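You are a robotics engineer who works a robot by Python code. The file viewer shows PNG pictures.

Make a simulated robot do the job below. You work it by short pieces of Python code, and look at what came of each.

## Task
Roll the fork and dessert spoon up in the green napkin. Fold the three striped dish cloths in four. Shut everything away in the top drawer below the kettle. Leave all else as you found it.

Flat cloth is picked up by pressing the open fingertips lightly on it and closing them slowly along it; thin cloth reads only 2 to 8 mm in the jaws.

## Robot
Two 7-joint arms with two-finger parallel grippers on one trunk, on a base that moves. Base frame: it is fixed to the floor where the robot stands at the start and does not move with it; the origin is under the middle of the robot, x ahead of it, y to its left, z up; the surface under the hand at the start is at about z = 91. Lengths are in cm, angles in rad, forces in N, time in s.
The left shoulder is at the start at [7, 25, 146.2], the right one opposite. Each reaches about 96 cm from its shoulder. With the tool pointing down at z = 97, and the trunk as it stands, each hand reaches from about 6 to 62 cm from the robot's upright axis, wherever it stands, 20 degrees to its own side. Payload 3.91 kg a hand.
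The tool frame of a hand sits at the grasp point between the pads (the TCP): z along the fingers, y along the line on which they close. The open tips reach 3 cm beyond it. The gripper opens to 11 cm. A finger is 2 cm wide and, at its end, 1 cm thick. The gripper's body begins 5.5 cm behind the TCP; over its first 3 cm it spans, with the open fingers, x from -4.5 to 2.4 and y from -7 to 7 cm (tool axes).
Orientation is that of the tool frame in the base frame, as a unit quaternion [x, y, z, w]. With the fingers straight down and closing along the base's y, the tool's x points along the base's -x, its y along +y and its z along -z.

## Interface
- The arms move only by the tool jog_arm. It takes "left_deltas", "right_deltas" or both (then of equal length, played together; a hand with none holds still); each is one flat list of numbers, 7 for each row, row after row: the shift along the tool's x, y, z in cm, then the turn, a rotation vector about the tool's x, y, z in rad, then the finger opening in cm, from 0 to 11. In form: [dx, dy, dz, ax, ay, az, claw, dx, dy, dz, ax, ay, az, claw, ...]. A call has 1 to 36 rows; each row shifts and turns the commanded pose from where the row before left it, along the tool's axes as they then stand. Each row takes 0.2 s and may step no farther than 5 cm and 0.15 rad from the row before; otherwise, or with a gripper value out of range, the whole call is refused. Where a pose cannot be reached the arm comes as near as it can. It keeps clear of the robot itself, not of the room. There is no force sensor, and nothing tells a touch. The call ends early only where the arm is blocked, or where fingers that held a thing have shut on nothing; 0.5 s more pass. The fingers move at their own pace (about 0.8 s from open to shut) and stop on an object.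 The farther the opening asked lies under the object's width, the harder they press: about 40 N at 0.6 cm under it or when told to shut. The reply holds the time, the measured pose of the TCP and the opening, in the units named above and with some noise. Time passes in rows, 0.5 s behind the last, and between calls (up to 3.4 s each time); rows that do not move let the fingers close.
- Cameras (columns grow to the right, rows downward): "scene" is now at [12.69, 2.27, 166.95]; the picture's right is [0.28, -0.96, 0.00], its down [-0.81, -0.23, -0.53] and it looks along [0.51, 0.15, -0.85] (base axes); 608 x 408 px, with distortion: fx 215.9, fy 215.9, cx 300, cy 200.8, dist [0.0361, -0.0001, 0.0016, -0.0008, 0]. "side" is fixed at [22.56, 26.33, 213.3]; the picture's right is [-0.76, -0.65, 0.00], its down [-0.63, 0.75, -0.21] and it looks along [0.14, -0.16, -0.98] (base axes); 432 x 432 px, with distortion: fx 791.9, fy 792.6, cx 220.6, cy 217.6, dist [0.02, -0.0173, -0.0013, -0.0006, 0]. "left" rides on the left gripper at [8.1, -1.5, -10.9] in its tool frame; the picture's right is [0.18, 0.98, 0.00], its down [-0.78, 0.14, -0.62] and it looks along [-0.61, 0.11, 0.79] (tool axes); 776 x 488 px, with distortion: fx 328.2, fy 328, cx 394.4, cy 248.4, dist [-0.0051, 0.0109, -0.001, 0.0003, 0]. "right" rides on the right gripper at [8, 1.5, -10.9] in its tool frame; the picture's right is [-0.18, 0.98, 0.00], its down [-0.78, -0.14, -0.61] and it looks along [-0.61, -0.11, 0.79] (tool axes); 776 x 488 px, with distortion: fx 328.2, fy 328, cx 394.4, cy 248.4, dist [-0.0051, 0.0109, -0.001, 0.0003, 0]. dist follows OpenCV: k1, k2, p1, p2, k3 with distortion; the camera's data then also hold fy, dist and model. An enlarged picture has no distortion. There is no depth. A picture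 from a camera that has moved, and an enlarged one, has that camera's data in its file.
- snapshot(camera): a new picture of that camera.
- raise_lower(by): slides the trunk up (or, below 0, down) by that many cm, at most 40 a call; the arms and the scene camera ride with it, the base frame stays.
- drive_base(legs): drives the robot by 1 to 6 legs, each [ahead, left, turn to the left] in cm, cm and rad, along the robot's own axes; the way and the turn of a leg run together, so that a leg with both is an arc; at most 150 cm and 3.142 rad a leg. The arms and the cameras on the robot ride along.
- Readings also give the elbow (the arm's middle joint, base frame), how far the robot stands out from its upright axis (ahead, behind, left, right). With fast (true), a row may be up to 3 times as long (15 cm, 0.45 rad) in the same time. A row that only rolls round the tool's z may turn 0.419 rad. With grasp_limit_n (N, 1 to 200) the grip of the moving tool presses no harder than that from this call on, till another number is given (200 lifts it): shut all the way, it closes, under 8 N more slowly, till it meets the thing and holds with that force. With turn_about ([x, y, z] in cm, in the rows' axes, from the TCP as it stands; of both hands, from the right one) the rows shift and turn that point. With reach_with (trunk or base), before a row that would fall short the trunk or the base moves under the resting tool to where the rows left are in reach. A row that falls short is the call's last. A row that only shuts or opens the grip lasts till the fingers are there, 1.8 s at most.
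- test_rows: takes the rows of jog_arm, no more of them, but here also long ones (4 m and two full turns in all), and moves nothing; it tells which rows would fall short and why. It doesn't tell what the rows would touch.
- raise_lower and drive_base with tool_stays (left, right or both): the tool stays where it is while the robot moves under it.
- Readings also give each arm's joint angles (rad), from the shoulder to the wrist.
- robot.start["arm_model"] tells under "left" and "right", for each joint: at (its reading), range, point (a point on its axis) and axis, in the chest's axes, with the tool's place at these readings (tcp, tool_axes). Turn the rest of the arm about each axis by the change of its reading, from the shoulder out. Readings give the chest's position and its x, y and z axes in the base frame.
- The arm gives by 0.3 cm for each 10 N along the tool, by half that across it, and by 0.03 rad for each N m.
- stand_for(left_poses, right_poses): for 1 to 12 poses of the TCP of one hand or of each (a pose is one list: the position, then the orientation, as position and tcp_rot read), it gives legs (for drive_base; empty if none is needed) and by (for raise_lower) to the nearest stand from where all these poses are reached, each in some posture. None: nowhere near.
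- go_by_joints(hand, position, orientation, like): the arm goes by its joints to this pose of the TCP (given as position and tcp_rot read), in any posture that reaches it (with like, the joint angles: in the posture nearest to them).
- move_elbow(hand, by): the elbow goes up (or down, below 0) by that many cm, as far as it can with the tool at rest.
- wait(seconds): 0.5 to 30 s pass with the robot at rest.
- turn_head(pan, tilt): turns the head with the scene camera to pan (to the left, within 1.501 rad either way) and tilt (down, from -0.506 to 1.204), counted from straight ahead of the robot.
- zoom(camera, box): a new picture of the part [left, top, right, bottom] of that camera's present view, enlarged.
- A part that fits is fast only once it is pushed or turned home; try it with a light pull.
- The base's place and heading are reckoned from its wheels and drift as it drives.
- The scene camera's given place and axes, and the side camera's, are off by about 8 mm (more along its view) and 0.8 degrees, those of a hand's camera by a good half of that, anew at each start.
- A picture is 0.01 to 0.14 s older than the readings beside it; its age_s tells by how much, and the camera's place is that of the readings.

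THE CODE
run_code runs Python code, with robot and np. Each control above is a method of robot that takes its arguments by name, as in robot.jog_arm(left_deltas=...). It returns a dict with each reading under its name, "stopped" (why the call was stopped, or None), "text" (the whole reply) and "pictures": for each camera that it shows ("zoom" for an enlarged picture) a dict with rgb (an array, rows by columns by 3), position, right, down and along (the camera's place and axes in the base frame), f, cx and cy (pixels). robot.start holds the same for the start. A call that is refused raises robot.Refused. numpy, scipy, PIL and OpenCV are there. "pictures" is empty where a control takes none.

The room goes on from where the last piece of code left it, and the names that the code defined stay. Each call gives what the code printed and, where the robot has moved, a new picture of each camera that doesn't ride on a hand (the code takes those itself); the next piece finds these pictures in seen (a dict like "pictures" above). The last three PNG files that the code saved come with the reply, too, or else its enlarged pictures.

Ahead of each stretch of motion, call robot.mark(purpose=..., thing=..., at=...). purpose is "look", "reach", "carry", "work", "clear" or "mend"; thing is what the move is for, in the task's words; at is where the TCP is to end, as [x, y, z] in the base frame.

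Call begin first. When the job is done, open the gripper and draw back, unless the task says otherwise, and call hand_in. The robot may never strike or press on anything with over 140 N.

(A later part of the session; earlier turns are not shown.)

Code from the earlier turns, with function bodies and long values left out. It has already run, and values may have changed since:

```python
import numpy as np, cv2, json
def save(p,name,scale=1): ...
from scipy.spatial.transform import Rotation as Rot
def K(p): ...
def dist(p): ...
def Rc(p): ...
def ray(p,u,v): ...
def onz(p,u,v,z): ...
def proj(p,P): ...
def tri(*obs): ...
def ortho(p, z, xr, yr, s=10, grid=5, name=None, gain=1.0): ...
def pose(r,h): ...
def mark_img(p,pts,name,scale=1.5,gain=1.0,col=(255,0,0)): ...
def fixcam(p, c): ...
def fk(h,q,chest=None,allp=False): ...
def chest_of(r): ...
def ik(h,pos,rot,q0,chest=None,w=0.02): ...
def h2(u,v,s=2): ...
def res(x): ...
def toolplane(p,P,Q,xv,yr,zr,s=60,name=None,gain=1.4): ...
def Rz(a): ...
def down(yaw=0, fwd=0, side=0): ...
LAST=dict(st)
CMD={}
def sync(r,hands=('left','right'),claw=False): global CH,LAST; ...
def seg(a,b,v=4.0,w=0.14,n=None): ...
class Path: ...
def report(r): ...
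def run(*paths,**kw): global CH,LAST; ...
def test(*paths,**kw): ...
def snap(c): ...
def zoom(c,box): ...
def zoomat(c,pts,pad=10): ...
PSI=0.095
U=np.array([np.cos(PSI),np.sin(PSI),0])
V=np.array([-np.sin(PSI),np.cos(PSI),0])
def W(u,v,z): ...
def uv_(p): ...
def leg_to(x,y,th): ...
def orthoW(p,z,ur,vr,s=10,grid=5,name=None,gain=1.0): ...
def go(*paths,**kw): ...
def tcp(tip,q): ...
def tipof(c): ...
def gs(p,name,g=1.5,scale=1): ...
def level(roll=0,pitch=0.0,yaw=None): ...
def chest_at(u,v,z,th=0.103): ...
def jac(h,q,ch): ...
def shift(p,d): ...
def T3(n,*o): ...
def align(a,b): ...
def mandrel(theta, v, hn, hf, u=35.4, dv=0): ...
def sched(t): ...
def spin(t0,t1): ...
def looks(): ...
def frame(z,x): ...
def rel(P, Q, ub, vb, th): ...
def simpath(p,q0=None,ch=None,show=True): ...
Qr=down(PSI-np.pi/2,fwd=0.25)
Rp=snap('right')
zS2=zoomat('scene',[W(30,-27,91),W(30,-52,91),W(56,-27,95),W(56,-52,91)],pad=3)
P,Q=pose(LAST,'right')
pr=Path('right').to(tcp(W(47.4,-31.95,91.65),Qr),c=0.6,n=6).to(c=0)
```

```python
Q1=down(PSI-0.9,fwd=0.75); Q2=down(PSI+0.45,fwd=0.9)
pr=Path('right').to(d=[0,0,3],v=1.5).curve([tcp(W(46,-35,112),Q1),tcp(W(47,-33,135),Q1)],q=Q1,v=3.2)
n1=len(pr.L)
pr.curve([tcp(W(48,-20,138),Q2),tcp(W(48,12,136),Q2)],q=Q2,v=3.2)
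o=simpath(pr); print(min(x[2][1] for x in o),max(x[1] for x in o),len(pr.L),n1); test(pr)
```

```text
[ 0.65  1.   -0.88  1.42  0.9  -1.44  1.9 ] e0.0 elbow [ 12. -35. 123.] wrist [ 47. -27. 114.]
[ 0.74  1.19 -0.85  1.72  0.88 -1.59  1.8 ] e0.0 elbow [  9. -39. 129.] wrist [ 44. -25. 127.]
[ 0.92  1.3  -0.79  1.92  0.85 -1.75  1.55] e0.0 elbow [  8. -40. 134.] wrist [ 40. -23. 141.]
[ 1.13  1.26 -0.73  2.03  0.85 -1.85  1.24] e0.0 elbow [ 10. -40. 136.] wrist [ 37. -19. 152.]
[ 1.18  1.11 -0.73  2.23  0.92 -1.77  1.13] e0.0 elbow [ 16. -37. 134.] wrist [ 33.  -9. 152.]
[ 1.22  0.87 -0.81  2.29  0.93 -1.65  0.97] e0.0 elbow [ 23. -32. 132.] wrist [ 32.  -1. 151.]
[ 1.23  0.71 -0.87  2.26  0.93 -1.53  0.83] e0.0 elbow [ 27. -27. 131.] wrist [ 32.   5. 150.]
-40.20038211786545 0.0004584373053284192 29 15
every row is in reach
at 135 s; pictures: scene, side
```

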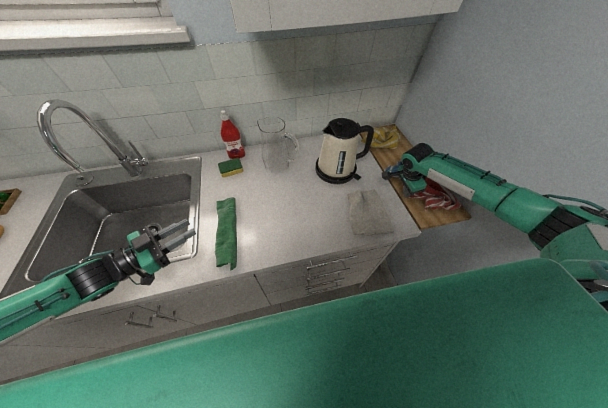

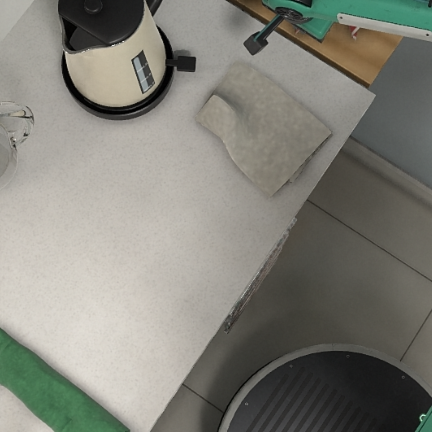

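```python
rest=pr.L[n1:]; pr.L=pr.L[:n1]
robot.mark(purpose='carry',thing='red striped dish cloth',at=list(rest[-1][0]))
r=go(pr); print(uv_(r['right_elbow']),r['stands out'])
zS=zoomat('scene',[W(40,-22,138),W(40,-45,138),W(40,-22,88),W(52,-48,88)],pad=5); gs(zS,'zS.png',1.4,2)
```

```text
left pos [ 32.77  50.86 108.34] err [ 0.04 -0.24  0.02] rot err 0.003 grip 3.0 q [0.476, 1.288, -1.213, 2.0, 0.429, 0.459, 0.48] elbow [-3.59, 86.1, 129.0]
right pos [ 48.44 -27.08 137.19] err [-0.06 -0.16 -0.01] rot err 0.002 grip 0.22 q [1.108, 1.299, -0.717, 1.986, 0.834, -1.854, 1.26] elbow [12.79, -39.01, 136.09]
t 138.4 stopped None base [-11.43, 22.66, 0.088] chest [-10.98, 22.19, 140.11]
[  9.03195037 -40.04732291 136.09      ] [58.0, 29.0, 70.0, 71.0]
at 139 s; pictures: scene, side, zS.png
```

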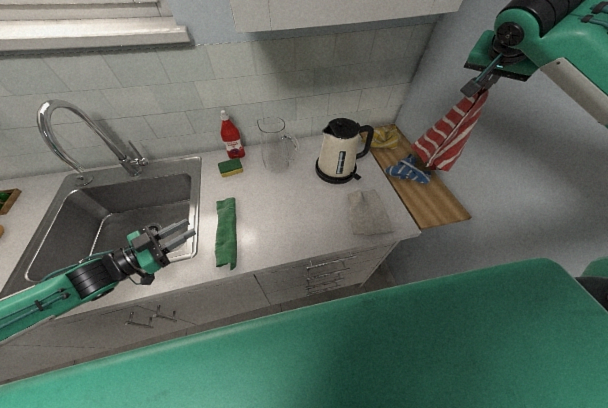

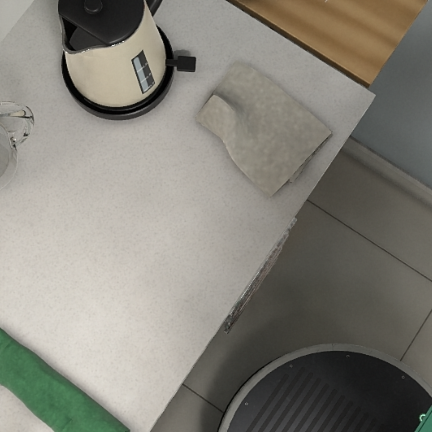

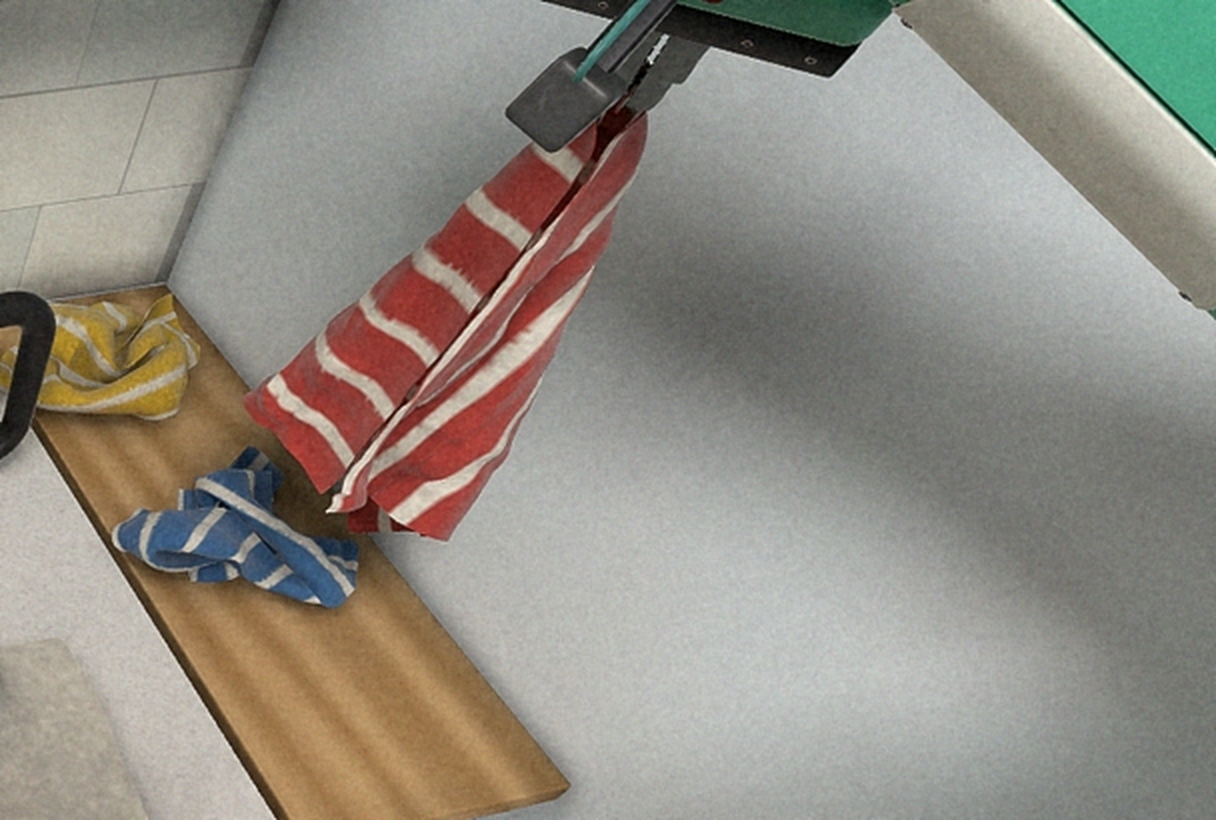

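```python
Q2=down(PSI-0.45,fwd=0.8)
pr=Path('right').curve([tcp(W(47,-20,137),Q2),tcp(W(47,10,135),Q2)],q=Q2,v=3.2).hold(2)
o=simpath(pr); r=go(pr)
r=robot.wait(seconds=1.0)
zS=zoomat('scene',[W(47,0,128),W(47,22,128),W(47,0,95),W(42,22,95)],pad=5); gs(zS,'zS.png',1.4,2)
Lp=snap('left'); gs(Lp,'L.png',1.2,1.5)
```

```text
[ 1.14  1.24 -0.73  2.02  0.82 -1.91  1.28] e0.0 elbow [ 11. -39. 135.] wrist [ 37. -18. 151.]
[ 1.3   1.12 -0.9   2.13  0.86 -2.01  1.4 ] e0.0 elbow [ 16. -37. 136.] wrist [ 36. -10. 152.]
[ 1.56  0.99 -1.21  2.19  0.96 -2.01  1.6 ] e0.0 elbow [ 21. -35. 141.] wrist [ 35.  -2. 152.]
[ 1.68  0.8  -1.36  2.2   1.02 -2.01  1.75] e0.0 elbow [ 27. -29. 144.] wrist [ 34.   6. 151.]
[ 1.72  0.58 -1.43  2.15  1.04 -2.01  1.85] e0.0 elbow [ 32. -22. 146.] wrist [ 33.  14. 151.]
[ 1.73  0.51 -1.44  2.12  1.04 -2.01  1.86] e0.0 elbow [ 33. -20. 146.] wrist [ 33.  17. 150.]
[ 1.73  0.51 -1.44  2.12  1.04 -2.01  1.86] e0.0 elbow [ 33. -20. 146.] wrist [ 33.  17. 150.]
left pos [ 32.74  51.   108.32] err [ 0.01 -0.1   0.  ] rot err 0.003 grip 3.0 q [0.476, 1.29, -1.215, 2.002, 0.431, 0.461, 0.476] elbow [-3.59, 86.1, 129.0]
right pos [ 43.84  15.08 137.07] err [ 0.02 -0.08 -0.02] rot err 0.001 grip 0.22 q [2.046, 0.513, -1.765, 2.14, 1.222, -1.745, 2.0] elbow [31.49, -16.99, 156.1]
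t 146.3 stopped None base [-11.43, 22.66, 0.088] chest [-10.92, 22.38, 140.11]
at 148 s; pictures: scene, side, zS.png, L.png
```

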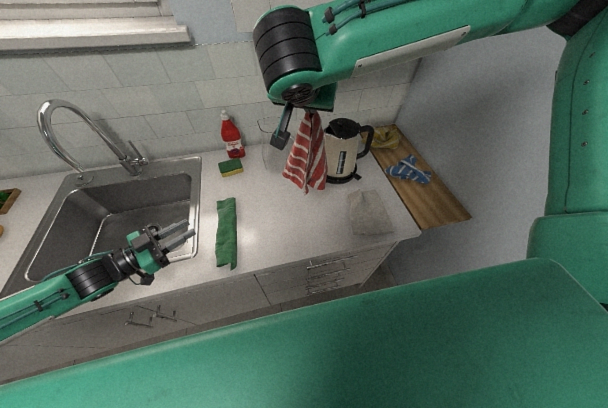

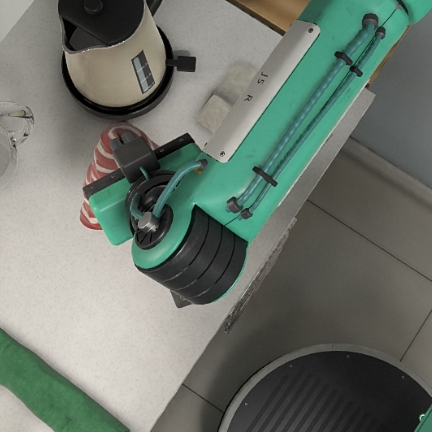

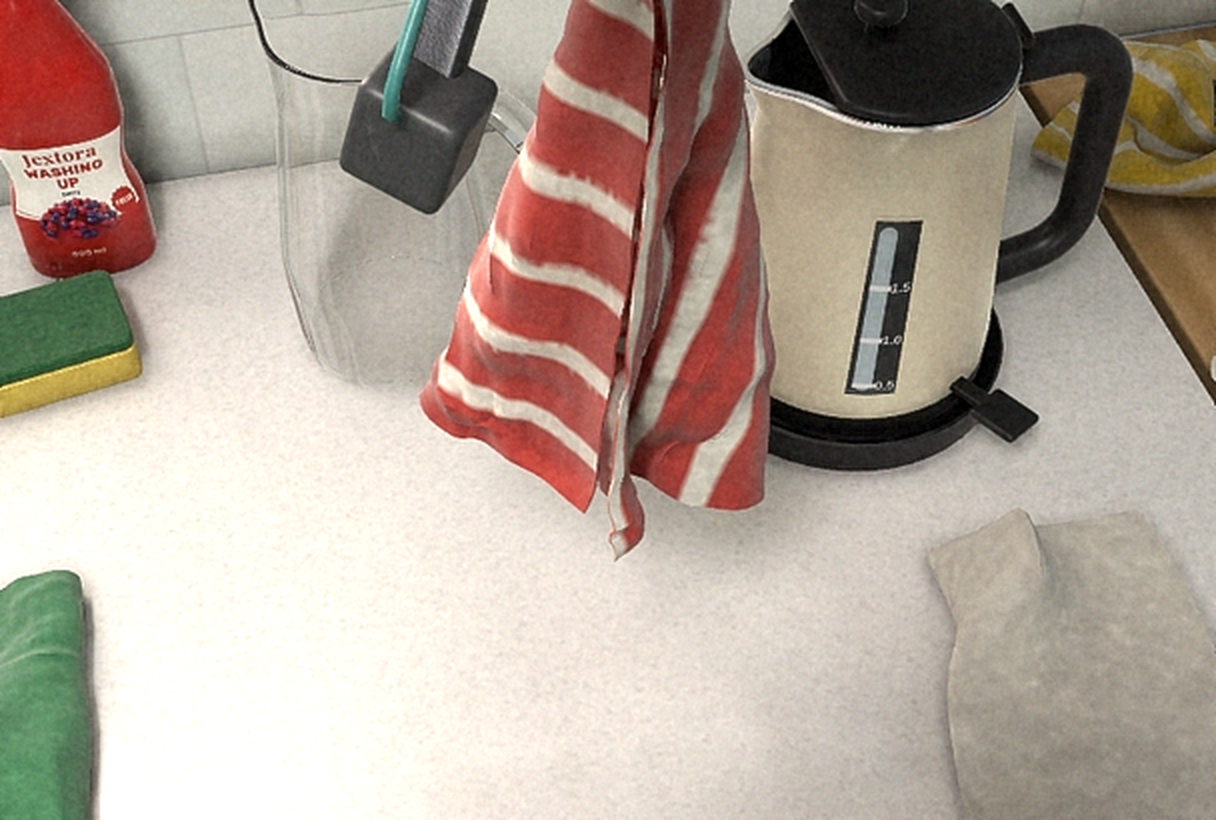

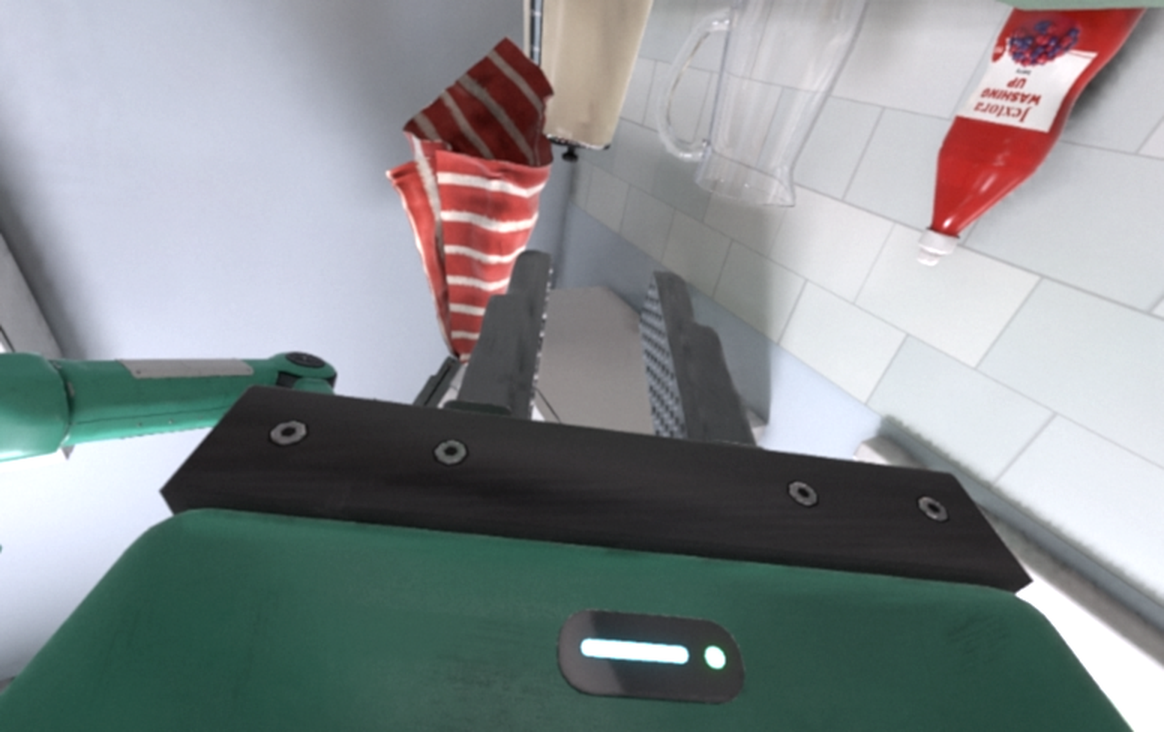

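```python
zL=zoom('left',[235,15,395,175]); gs(zL,'L.png',1.2,1.6)
zS=zoomat('scene',[W(47,2,118),W(47,20,118),W(44,2,102),W(40,20,102)],pad=3); gs(zS,'zS.png',1.3,2)
```

```text
at 151 s; pictures: L.png, zS.png
```

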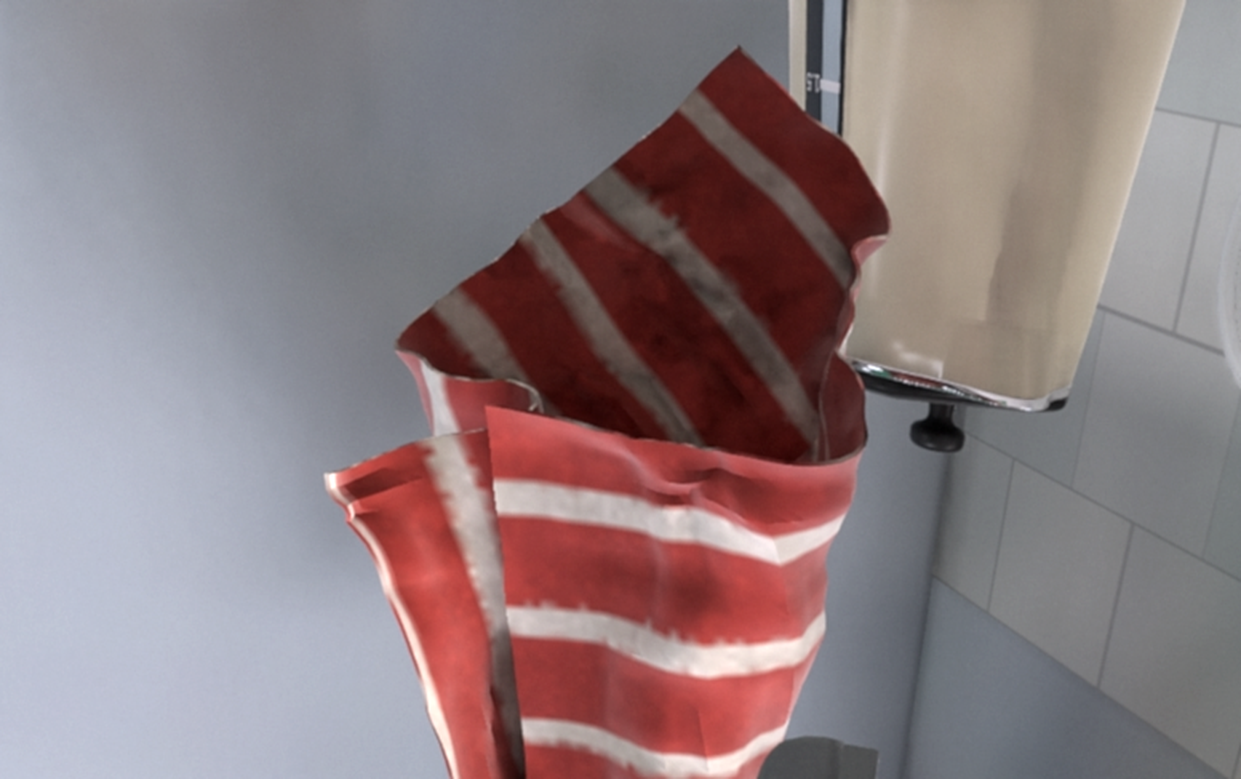

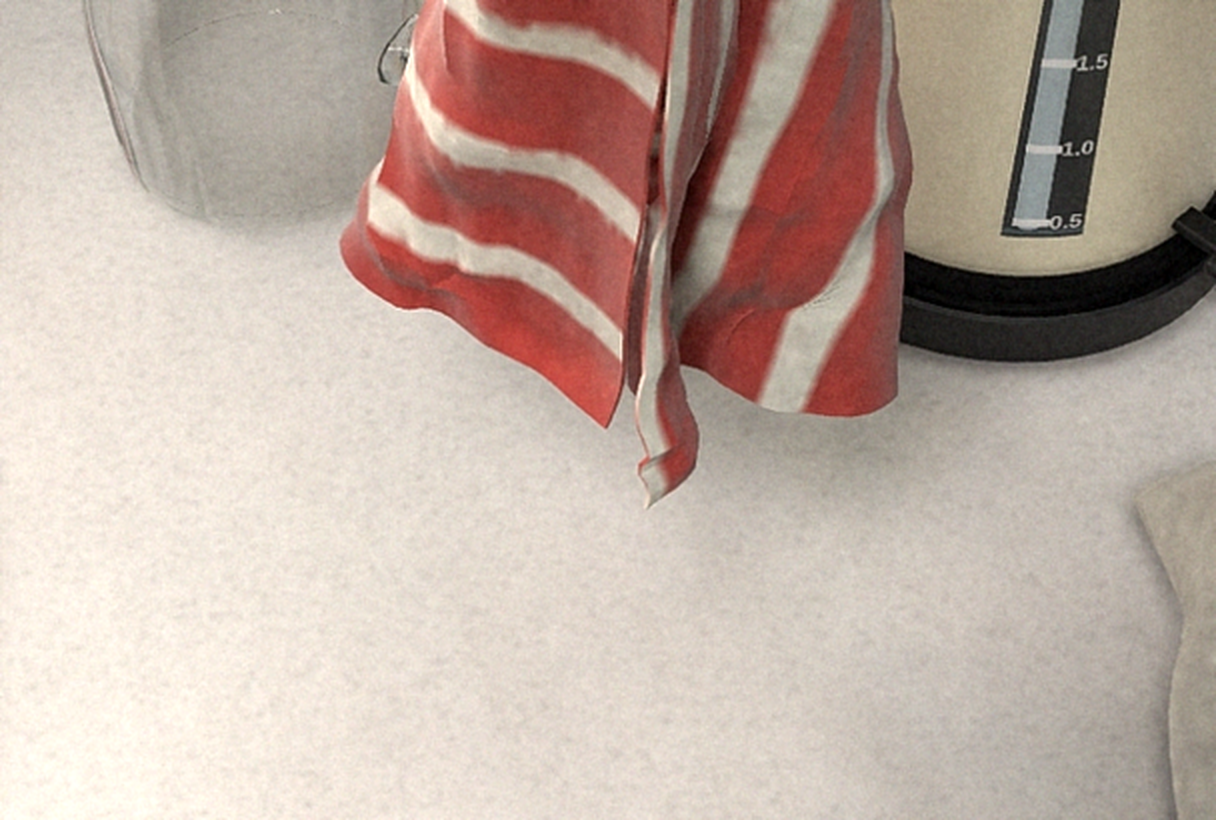

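```python
P4=T3('P4',(zL,*h2(486,406,1.6)),(zS,*h2(607,429)))
P2=T3('P2',(zL,*h2(325,474,1.6)),(zS,*h2(648,509)))
T3('P4 stripe1',(zL,*h2(494,497,1.6)),(zS,*h2(621,350)))
T3('P4 stripe2',(zL,*h2(507,622,1.6)),(zS,*h2(637,228)))
T3('P4 bottom edge',(zL,*h2(690,447,1.6)),(zS,*h2(440,315)))
T3('P4 bottom far',(zL,*h2(866,445,1.6)),(zS,*h2(341,240)))
T3('lobe right',(zL,*h2(398,348,1.6)),(zS,*h2(896,400)))
T3('P2 edge',(zL,*h2(432,437,1.6)),(zS,*h2(697,440)))
A=tipof(CMD['right']); print(uv_(A),np.linalg.norm(A-P4),np.linalg.norm(A-P2))
d=ray(zL,*h2(739,46,1.6)); o=zL['position']
for t in(30,33,36,39): X=o+d*t; print(uv_(X).round(1),np.linalg.norm(X-A).round(1))
```

```text
P4 [ 43.2  12.  110.7] [0.11, 0.11]
P2 [ 39.2  11.9 112.7] [0.13, 0.13]
P4 stripe1 [ 43.5  11.6 113.1] [0.15, 0.15]
P4 stripe2 [ 44.1  11.1 116.6] [0.17, 0.17]
P4 bottom edge [ 47.5  15.2 110.7] [0.17, 0.17]
P4 bottom far [ 51.4  17.2 109.9] [0.06, 0.06]
lobe right [ 42.6   4.9 110.7] [0.08, 0.08]
P2 edge [ 42.   10.2 111.8] [0.2, 0.2]
[ 47.  10. 135.] 24.659509057238676 23.75004006308074
[ 42.   29.1 101.9] 38.5
[ 43.2  26.4 101.9] 37.1
[ 44.4  23.6 101.9] 35.9
[ 45.5  20.8 101.9] 34.9
at 151 s; pictures: none, as the robot has not moved
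```

```python
dL=W(0.8,-0.6,0); QL=frame(dL,[0,0,-1])
G=P2+2.2*dL+[0,0,0.8]
pl=Path('left').curve([tcp(G-14*dL,QL),tcp(G-5*dL,QL)],q=QL,c=3.2,v=3.5)
simpath(pl)
robot.mark(purpose='reach',thing='red striped dish cloth',at=list(tcp(G,QL)))
r=go(pl)
zL=zoom('left',[290,60,510,260]); gs(zL,'L.png',1.2,1.6)
zS=zoomat('scene',[P2+W(-6,8,0),P2+W(6,-6,0),P2+W(6,6,6),P2+W(-6,-4,-2)],pad=3); gs(zS,'zS.png',1.3,2)
```

```text
[ 0.36  1.24 -1.1   2.07  0.55  0.36  0.32] e0.0 elbow [  4.  85. 127.] wrist [ 26.  61. 111.]
[ 0.01  1.02 -0.73  2.21  0.61  0.07  0.09] e0.0 elbow [ -0.  82. 118.] wrist [ 23.  53. 111.]
[-0.15  0.69 -0.59  2.29  0.45 -0.19  0.02] e0.0 elbow [ -5.  73. 109.] wrist [ 20.  46. 112.]
[-0.22  0.38 -0.61  2.3   0.24 -0.35 -0.05] e0.0 elbow [ -9.  62. 103.] wrist [ 18.  38. 113.]
[-0.25  0.1  -0.66  2.22  0.05 -0.41 -0.12] e0.0 elbow [-10.  51. 101.] wrist [ 18.  30. 113.]
[-0.23 -0.02 -0.66  2.15 -0.01 -0.41 -0.14] e0.0 elbow [-10.  46. 101.] wrist [ 19.  27. 113.]
left pos [ 33.02  18.64 113.33] err [ 0.08  0.01 -0.12] rot err 0.005 grip 3.0 q [-0.264, -0.058, -0.628, 2.152, 0.103, -0.41, -0.298] elbow [-15.1, 43.5, 101.21]
right pos [ 43.87  14.86 137.  ] err [ 0.05 -0.3  -0.09] rot err 0.001 grip 0.22 q [2.044, 0.513, -1.765, 2.138, 1.218, -1.744, 1.998] elbow [31.49, -16.99, 156.1]
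t 154.5 stopped None base [-11.43, 22.66, 0.088] chest [-10.98, 22.19, 140.11]
at 155 s; pictures: scene, side, L.png, zS.png
```

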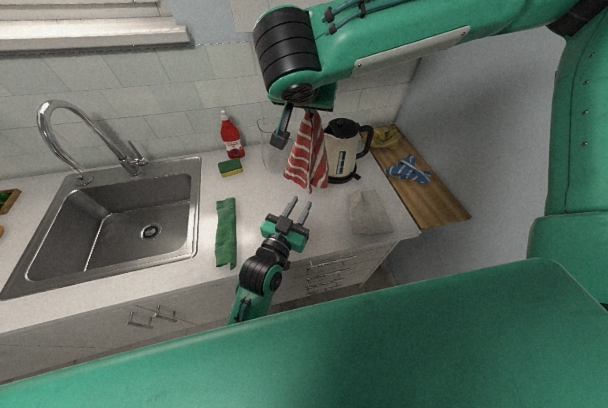

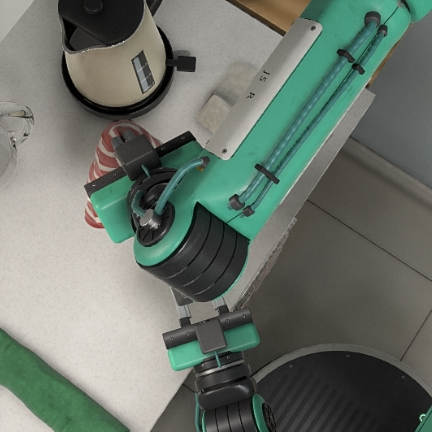

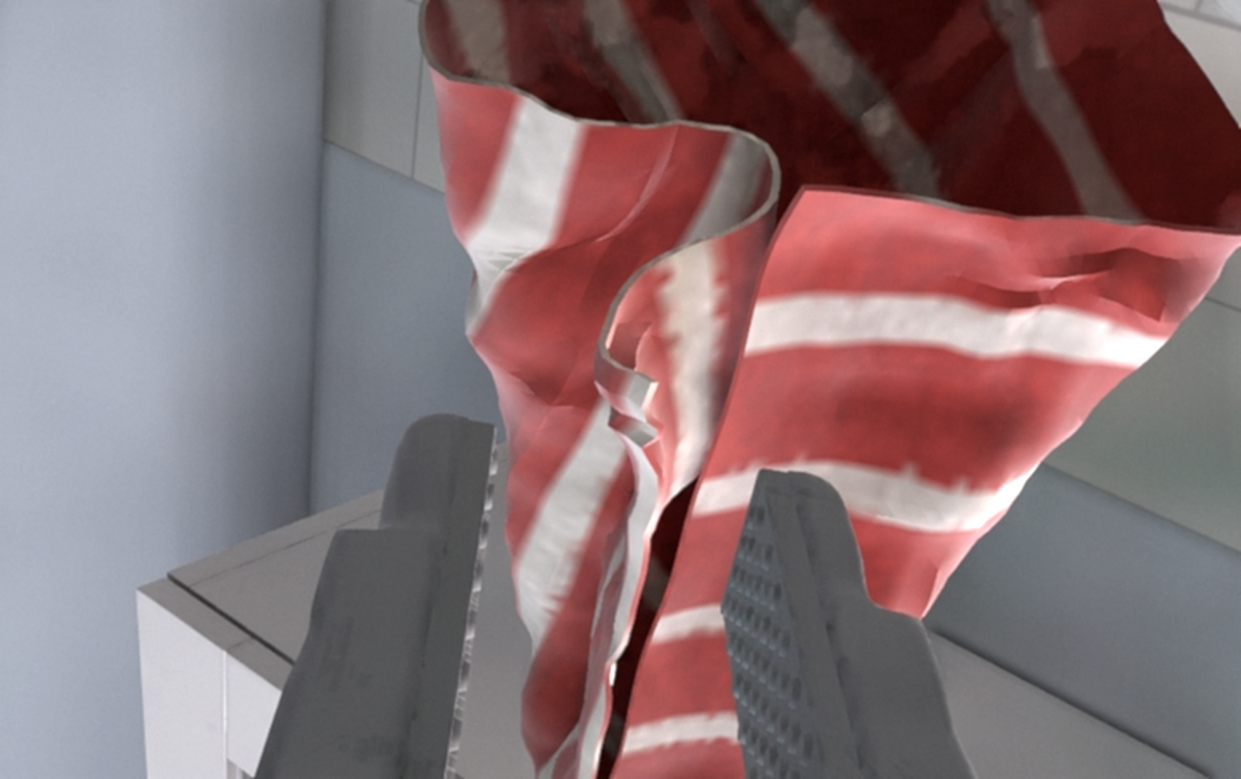

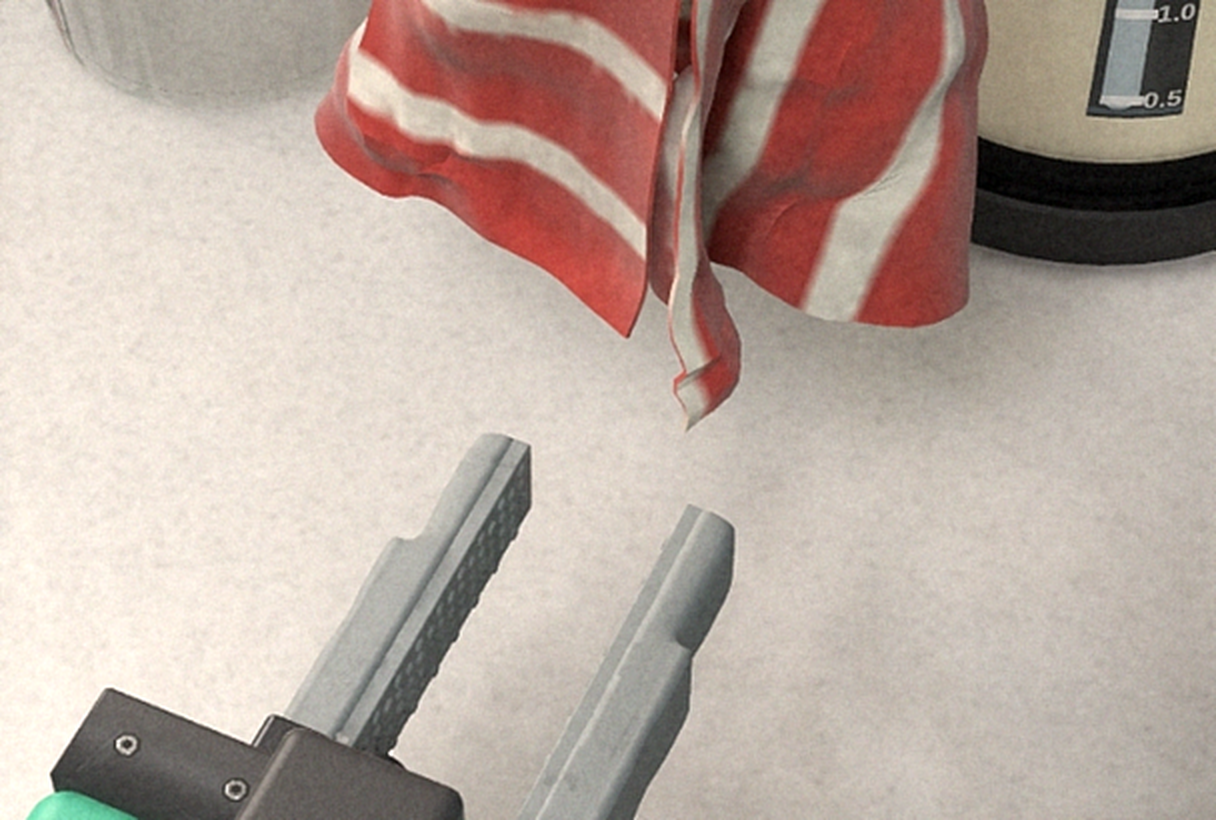

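```python
P2=T3('P2',(zL,*h2(657,382,1.6)),(zS,*h2(688,431)))
P4=T3('P4',(zL,*h2(805,186,1.6)),(zS,*h2(628,338)))
P,Q=pose(LAST,'left'); print(Q.inv().apply(P2-P).round(2),Q.inv().apply(P4-P).round(2))
G=P2+2.1*dL+[0,0,0.8]-0.25*W(0.6,0.8,0)
print(uv_(G))
pl=Path('left').to(tcp(G-1.5*dL,QL),c=2.8,v=1.5).to(tcp(G,QL),c=2.4,v=0.8).to(d=0.15*dL,c=0.6,n=2).to(c=0)
r=go(pl,grasp_limit_n=40)
zL=zoom('left',[290,60,510,260]); gs(zL,'L.png',1.2,1.3)
zS=zoomat('scene',[P2+W(-6,8,0),P2+W(6,-6,0),P2+W(6,6,6),P2+W(-6,-4,-2)],pad=3); gs(zS,'zS.png',1.3,1.5)
```

```text
P2 [ 39.5  11.8 112.8] [0.37, 0.37]
P4 [ 43.4  11.8 110.8] [0.01, 0.01]
[0.55 0.1  6.08] [2.56 2.37 9.18]
[ 41.07946314  10.38551371 113.56888987]
left pos [ 37.52  15.66 113.41] err [ 0.04 -0.06 -0.16] rot err 0.007 grip 0.19 q [-0.155, -0.147, -0.621, 2.026, 0.087, -0.424, -0.295] elbow [-10.52, 40.39, 100.99]
right pos [ 43.88  14.81 137.  ] err [ 0.06 -0.35 -0.09] rot err 0.001 grip 0.22 q [2.044, 0.513, -1.765, 2.138, 1.22, -1.745, 1.998] elbow [31.49, -16.99, 156.1]
t 157.7 stopped None base [-11.43, 22.66, 0.088] chest [-10.94, 22.14, 140.11]
at 158 s; pictures: scene, side, L.png, zS.png
```

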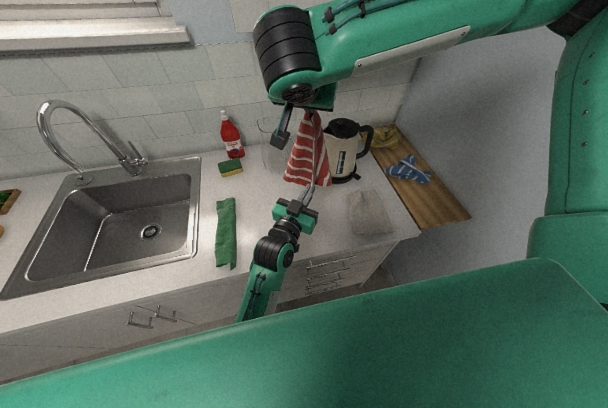

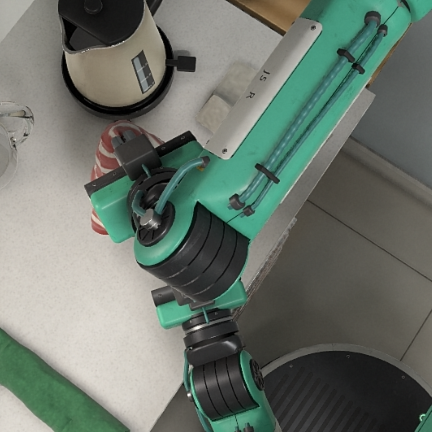

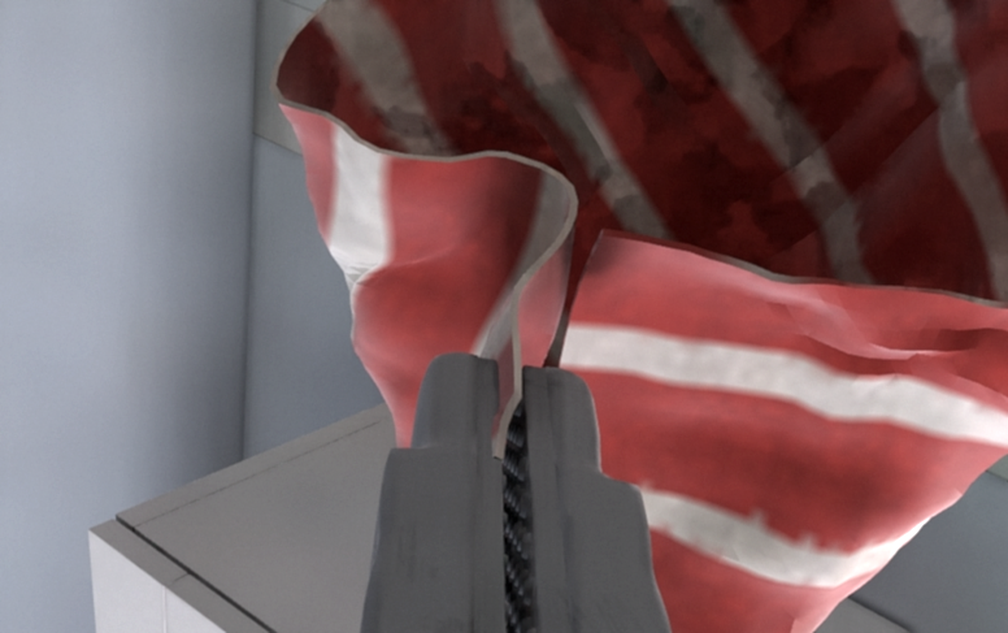

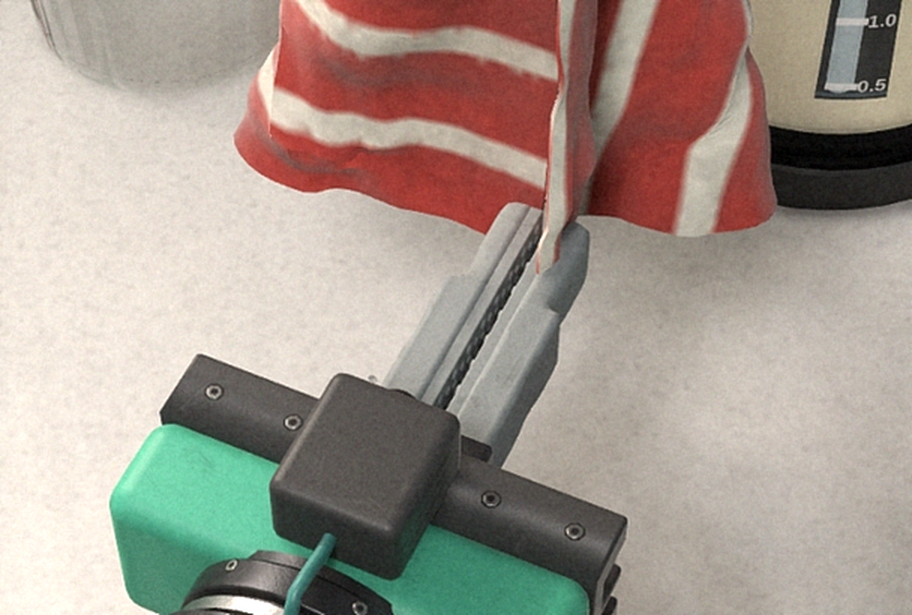

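```python
B=W(-19,23,0)
robot.mark(purpose='work',thing='red striped dish cloth',at=list(W(28,32,120)))
r=robot.drive_base(legs=[leg_to(B[0],B[1],PSI)],tool_stays='both'); sync(r); report(r)
def Ru(a): return Rot.from_rotvec(a*U)
def Rv(a): return Rot.from_rotvec(a*V)
def slerp(a,b,t): return a*Rot.from_rotvec((a.inv()*b).as_rotvec()*t)
def two(tl,ql,tr,qr,n,dmax=None,bulge=(0,0,0)):
    # both hands: midpoint straight, line between the tips turning evenly
    l0,r0=tipof(CMD['left']),tipof(CMD['right']); m0,m1=(l0+r0)/2,(tl+tr)/2; d0,d1=r0-l0,tr-tl
    Rm=align(d0,d1).as_rotvec(); pl,pr=Path('left'),Path('right')
    for t in np.arange(1,n+1)/n:
        m=m0+(m1-m0)*t+np.array(bulge)*4*t*(1-t); d=Rot.from_rotvec(Rm*t).apply(d0); d*=((1-t)*np.linalg.norm(d0)+t*np.linalg.norm(d1)-(dmax or 0)*4*t*(1-t))/np.linalg.norm(d)
        a,b=slerp(CMD['left'][1],ql,t),slerp(CMD['right'][1],qr,t)
        pl.L.append((tcp(m-d/2,a),a,CMD['left'][2])); pr.L.append((tcp(m+d/2,b),b,CMD['right'][2]))
    return pl,pr
QLs=Ru(-0.25)*down(PSI,fwd=0.35); QRs=Ru(0.7)*down(PSI-1.6)
print((CMD['left'][1].inv()*QLs).magnitude(),(CMD['right'][1].inv()*QRs).magnitude())
pl,pr=two(W(28,31,118.5),QLs,W(50.3,31,119.3),QRs,15,dmax=2)
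simpath(pl); simpath(pr); test(pl,pr)
```

```text
left pos [ 37.66  15.77 113.38] err [0. 0. 0.] rot err 0.000 grip 0.19 q [0.091, -0.136, -0.552, 1.829, 0.195, -0.421, -0.253] elbow [-10.61, 40.4, 101.0]
right pos [ 44.09  14.99 136.96] err [0. 0. 0.] rot err 0.000 grip 0.22 q [1.991, 0.464, -1.801, 1.859, 1.143, -1.63, 1.815] elbow [23.6, -16.29, 154.7]
t 161.2 stopped None base [-21.02, 20.7, 0.1] chest [-20.38, 20.61, 140.12]
1.3021705100421335 1.8217497015049298
[ 0.05 -0.17 -0.51  1.9   0.16 -0.55 -0.23] e0.0 elbow [ -8.  40. 101.] wrist [ 22.  24. 115.]
[-0.03 -0.26 -0.45  2.1   0.03 -0.93 -0.14] e0.0 elbow [-11.  36. 102.] wrist [ 19.  27. 121.]
[-0.02 -0.35 -0.4   2.24 -0.08 -1.32 -0.07] e0.0 elbow [-11.  33. 103.] wrist [ 18.  29. 126.]
[ 0.08 -0.4  -0.34  2.32 -0.16 -1.71  0.01] e0.0 elbow [ -7.  31. 104.] wrist [ 18.  32. 131.]
[ 0.18 -0.4  -0.27  2.34 -0.2  -2.01  0.08] e1.8 elbow [ -3.  31. 104.] wrist [ 18.  34. 134.]
[ 0.15 -0.4  -0.24  2.35 -0.24 -2.01  0.1 ] e6.5 elbow [ -4.  31. 104.] wrist [ 18.  35. 133.]
[ 1.95  0.43 -1.77  1.77  1.21 -1.62  1.85] e0.0 elbow [ 23. -17. 154.] wrist [ 35.  18. 151.]
[ 1.85  0.37 -1.67  1.58  1.38 -1.58  1.98] e0.0 elbow [ 25. -15. 150.] wrist [ 40.  19. 151.]
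[ 1.75  0.32 -1.58  1.43  1.53 -1.5   2.11] e0.0 elbow [ 26. -13. 147.] wrist [ 44.  19. 150.]
[ 1.63  0.3  -1.49  1.32  1.65 -1.39  2.24] e0.0 elbow [ 27. -12. 142.] wrist [ 48.  18. 146.]
[ 1.49  0.29 -1.41  1.26  1.74 -1.24  2.37] e0.0 elbow [ 27. -12. 137.] wrist [ 50.  17. 141.]
[ 1.39  0.28 -1.36  1.24  1.79 -1.11  2.45] e0.0 elbow [ 27. -12. 133.] wrist [ 50.  17. 136.]
every row is in reach
at 162 s; pictures: scene, side
```

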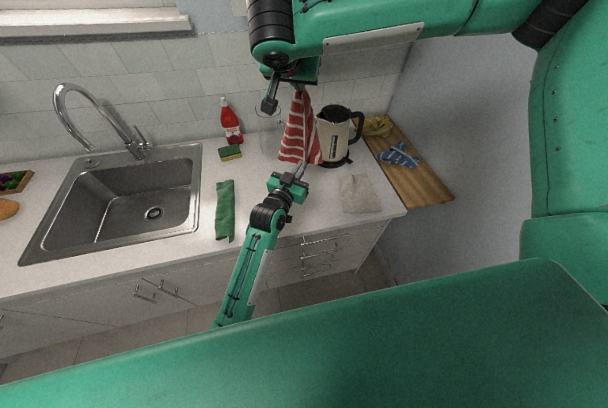

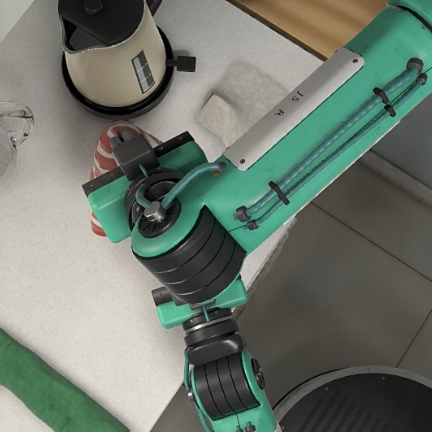

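```python
def hullpts(h,c=11):
    s_=-1 if h=='left' else 1
    pts=[[x,y,z] for x in(-2.4,2.4) for y in(-7,0,7) for z in(-5.5,-10)]+[[-4.5,y,z] for y in(-2,2) for z in(-5.5,-10)]
    pts+=[[8+x,1.5*s_+y,-10.9+z] for x in(-2.3,2.5) for y in(-2,2) for z in(-2.5,2)]
    pts+=[[5.5*np.cos(a),5.5*np.sin(a),z] for a in np.arange(0,6.2,0.785) for z in(-12,-19,-24)]
    return np.array(pts,float)
def fingpts(c): return np.array([[x,s_*(c/2+t),z] for x in(-1,1) for s_ in(-1,1) for t,z in((0,3),(0.8,2.9),(1.4,0),(1.75,-4.2))])
def obst(X):
    X=Rz(-PSI).apply(X); u,v,z=X.T; d={}
    def box(lo,hi): return np.min(np.linalg.norm(np.maximum(np.maximum(np.array(lo)-X,X-np.array(hi)),0),axis=1))
    def cyl(cu,cv,r,top): return np.min(np.hypot(np.maximum(np.hypot(u-cu,v-cv)-r,0),np.maximum(z-top,0)))
    d['cupb']=box((60,-52,144.6),(100,23,220)); d['wall']=np.min(v+51); d['kettle']=min(cyl(68,-9,9.5,96),cyl(68,-9,8,114),box((62,-27,96),(76,-14,113)))
    d['jug']=min(cyl(77,20,6,113),cyl(78,13,3,110)); d['counter']=box((29.3,-52,87),(95,200,91)); d['bag']=box((33,-21,91),(54,-4,94))
    return d
def check(*paths):
    for p in paths:
        m={}
        for P,Q,c in p.L:
            for k,x in obst(P+Q.apply(hullpts(p.h))).items(): m[k]=min(m.get(k,99),x)
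        print(p.h,{k:round(float(x),1) for k,x in m.items() if x<8})
    if len(paths)==2:
        n=max(len(p.L) for p in paths); g=lambda p,i:p.L[min(i,len(p.L)-1)]
        from scipy.spatial.distance import cdist
        print('between',round(min(cdist(g(paths[0],i)[0]+g(paths[0],i)[1].apply(hullpts(paths[0].h)),g(paths[1],i)[0]+g(paths[1],i)[1].apply(hullpts(paths[1].h))).min() for i in range(n)),1))
check(pl,pr)
r=go(pl,pr)
r=robot.wait(seconds=0.5); sync(r,())
def views(g=1.3):
    gs(snap('left'),'L.png',g,1.2); gs(snap('right'),'R.png',g,1.2)
    gs(zoomat('scene',[W(24,12,88),W(24,42,88),W(56,12,122),W(56,42,122),W(24,42,122)],pad=3),'zS.png',g,2)
views()
```

```text
left {}
right {'cupb': 4.7}
between 14.5
left pos [ 23.83  34.13 121.27] err [-0.01  0.02  0.04] rot err 0.002 grip 0.19 q [0.733, 0.414, -0.712, 2.337, 0.833, -2.016, 1.255] elbow [7.88, 63.6, 113.51]
right pos [ 47.21  33.96 121.6 ] err [-0.11  0.25  0.01] rot err 0.003 grip 0.22 q [1.388, 0.29, -1.36, 1.26, 1.791, -1.105, 2.457] elbow [27.59, -9.18, 133.4]
t 166.5 stopped None base [-21.02, 20.7, 0.1] chest [-20.36, 20.75, 140.07]
at 168 s; pictures: scene, side, L.png, R.png, zS.png
```

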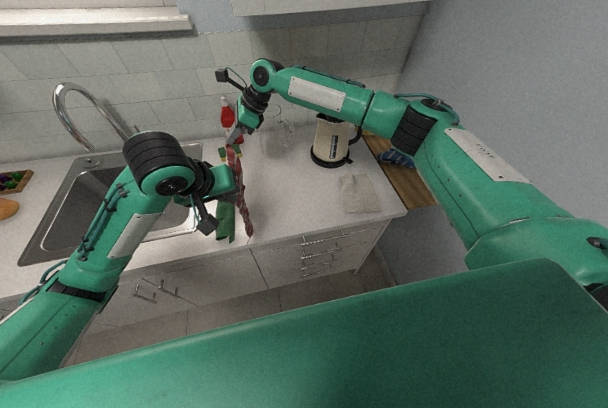

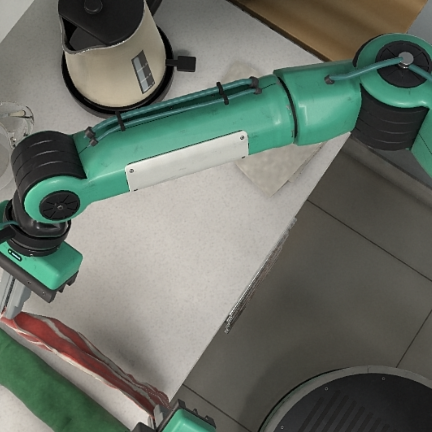

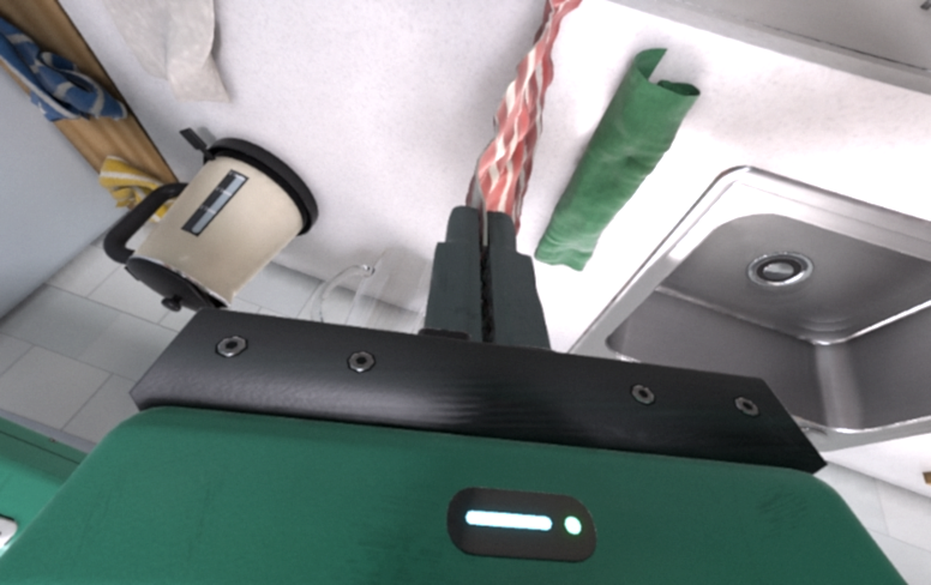

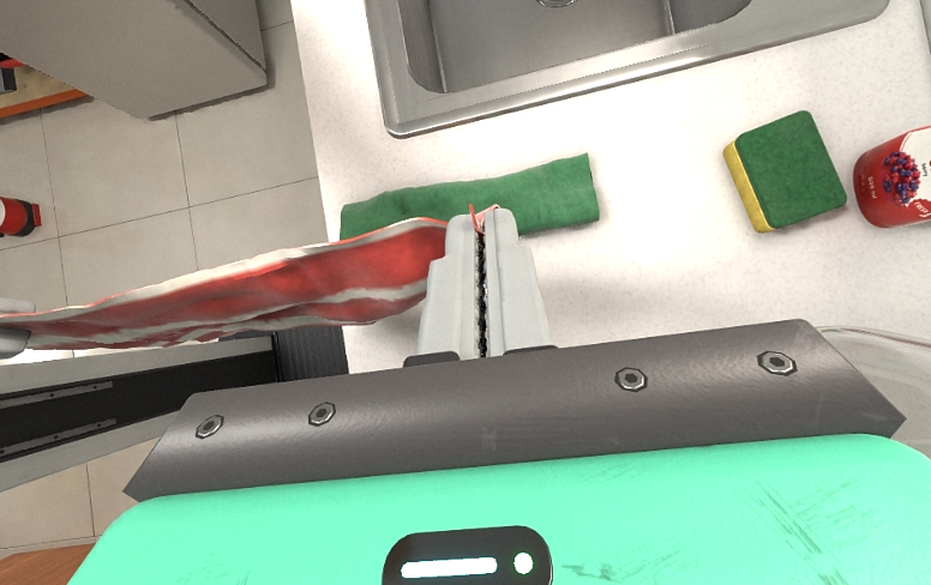

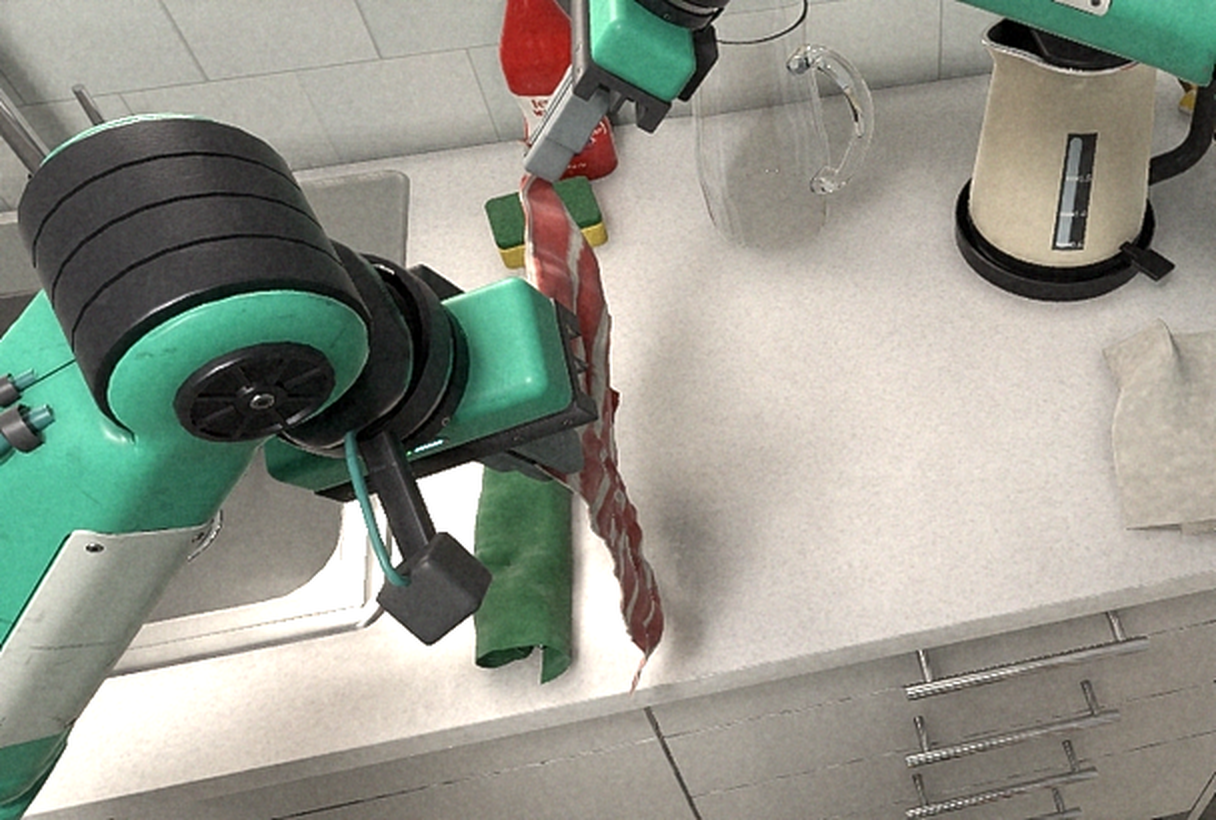

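```python
zS=zoomat('scene',[W(24,24,88),W(24,38,88),W(54,24,92),W(54,38,92),W(28,31,112)],pad=3); gs(zS,'zS.png',1.3,2)
Sp=snap('scene'); orthoW(Sp,91,(20,70),(-12,52),s=14,grid=2,name='o1.png',gain=1.2)
zD=zoom('side',[0,290,190,432]); gs(zD,'zD.png',1.3,2.4)
```

```text
at 169 s; pictures: zS.png, o1.png, zD.png
```

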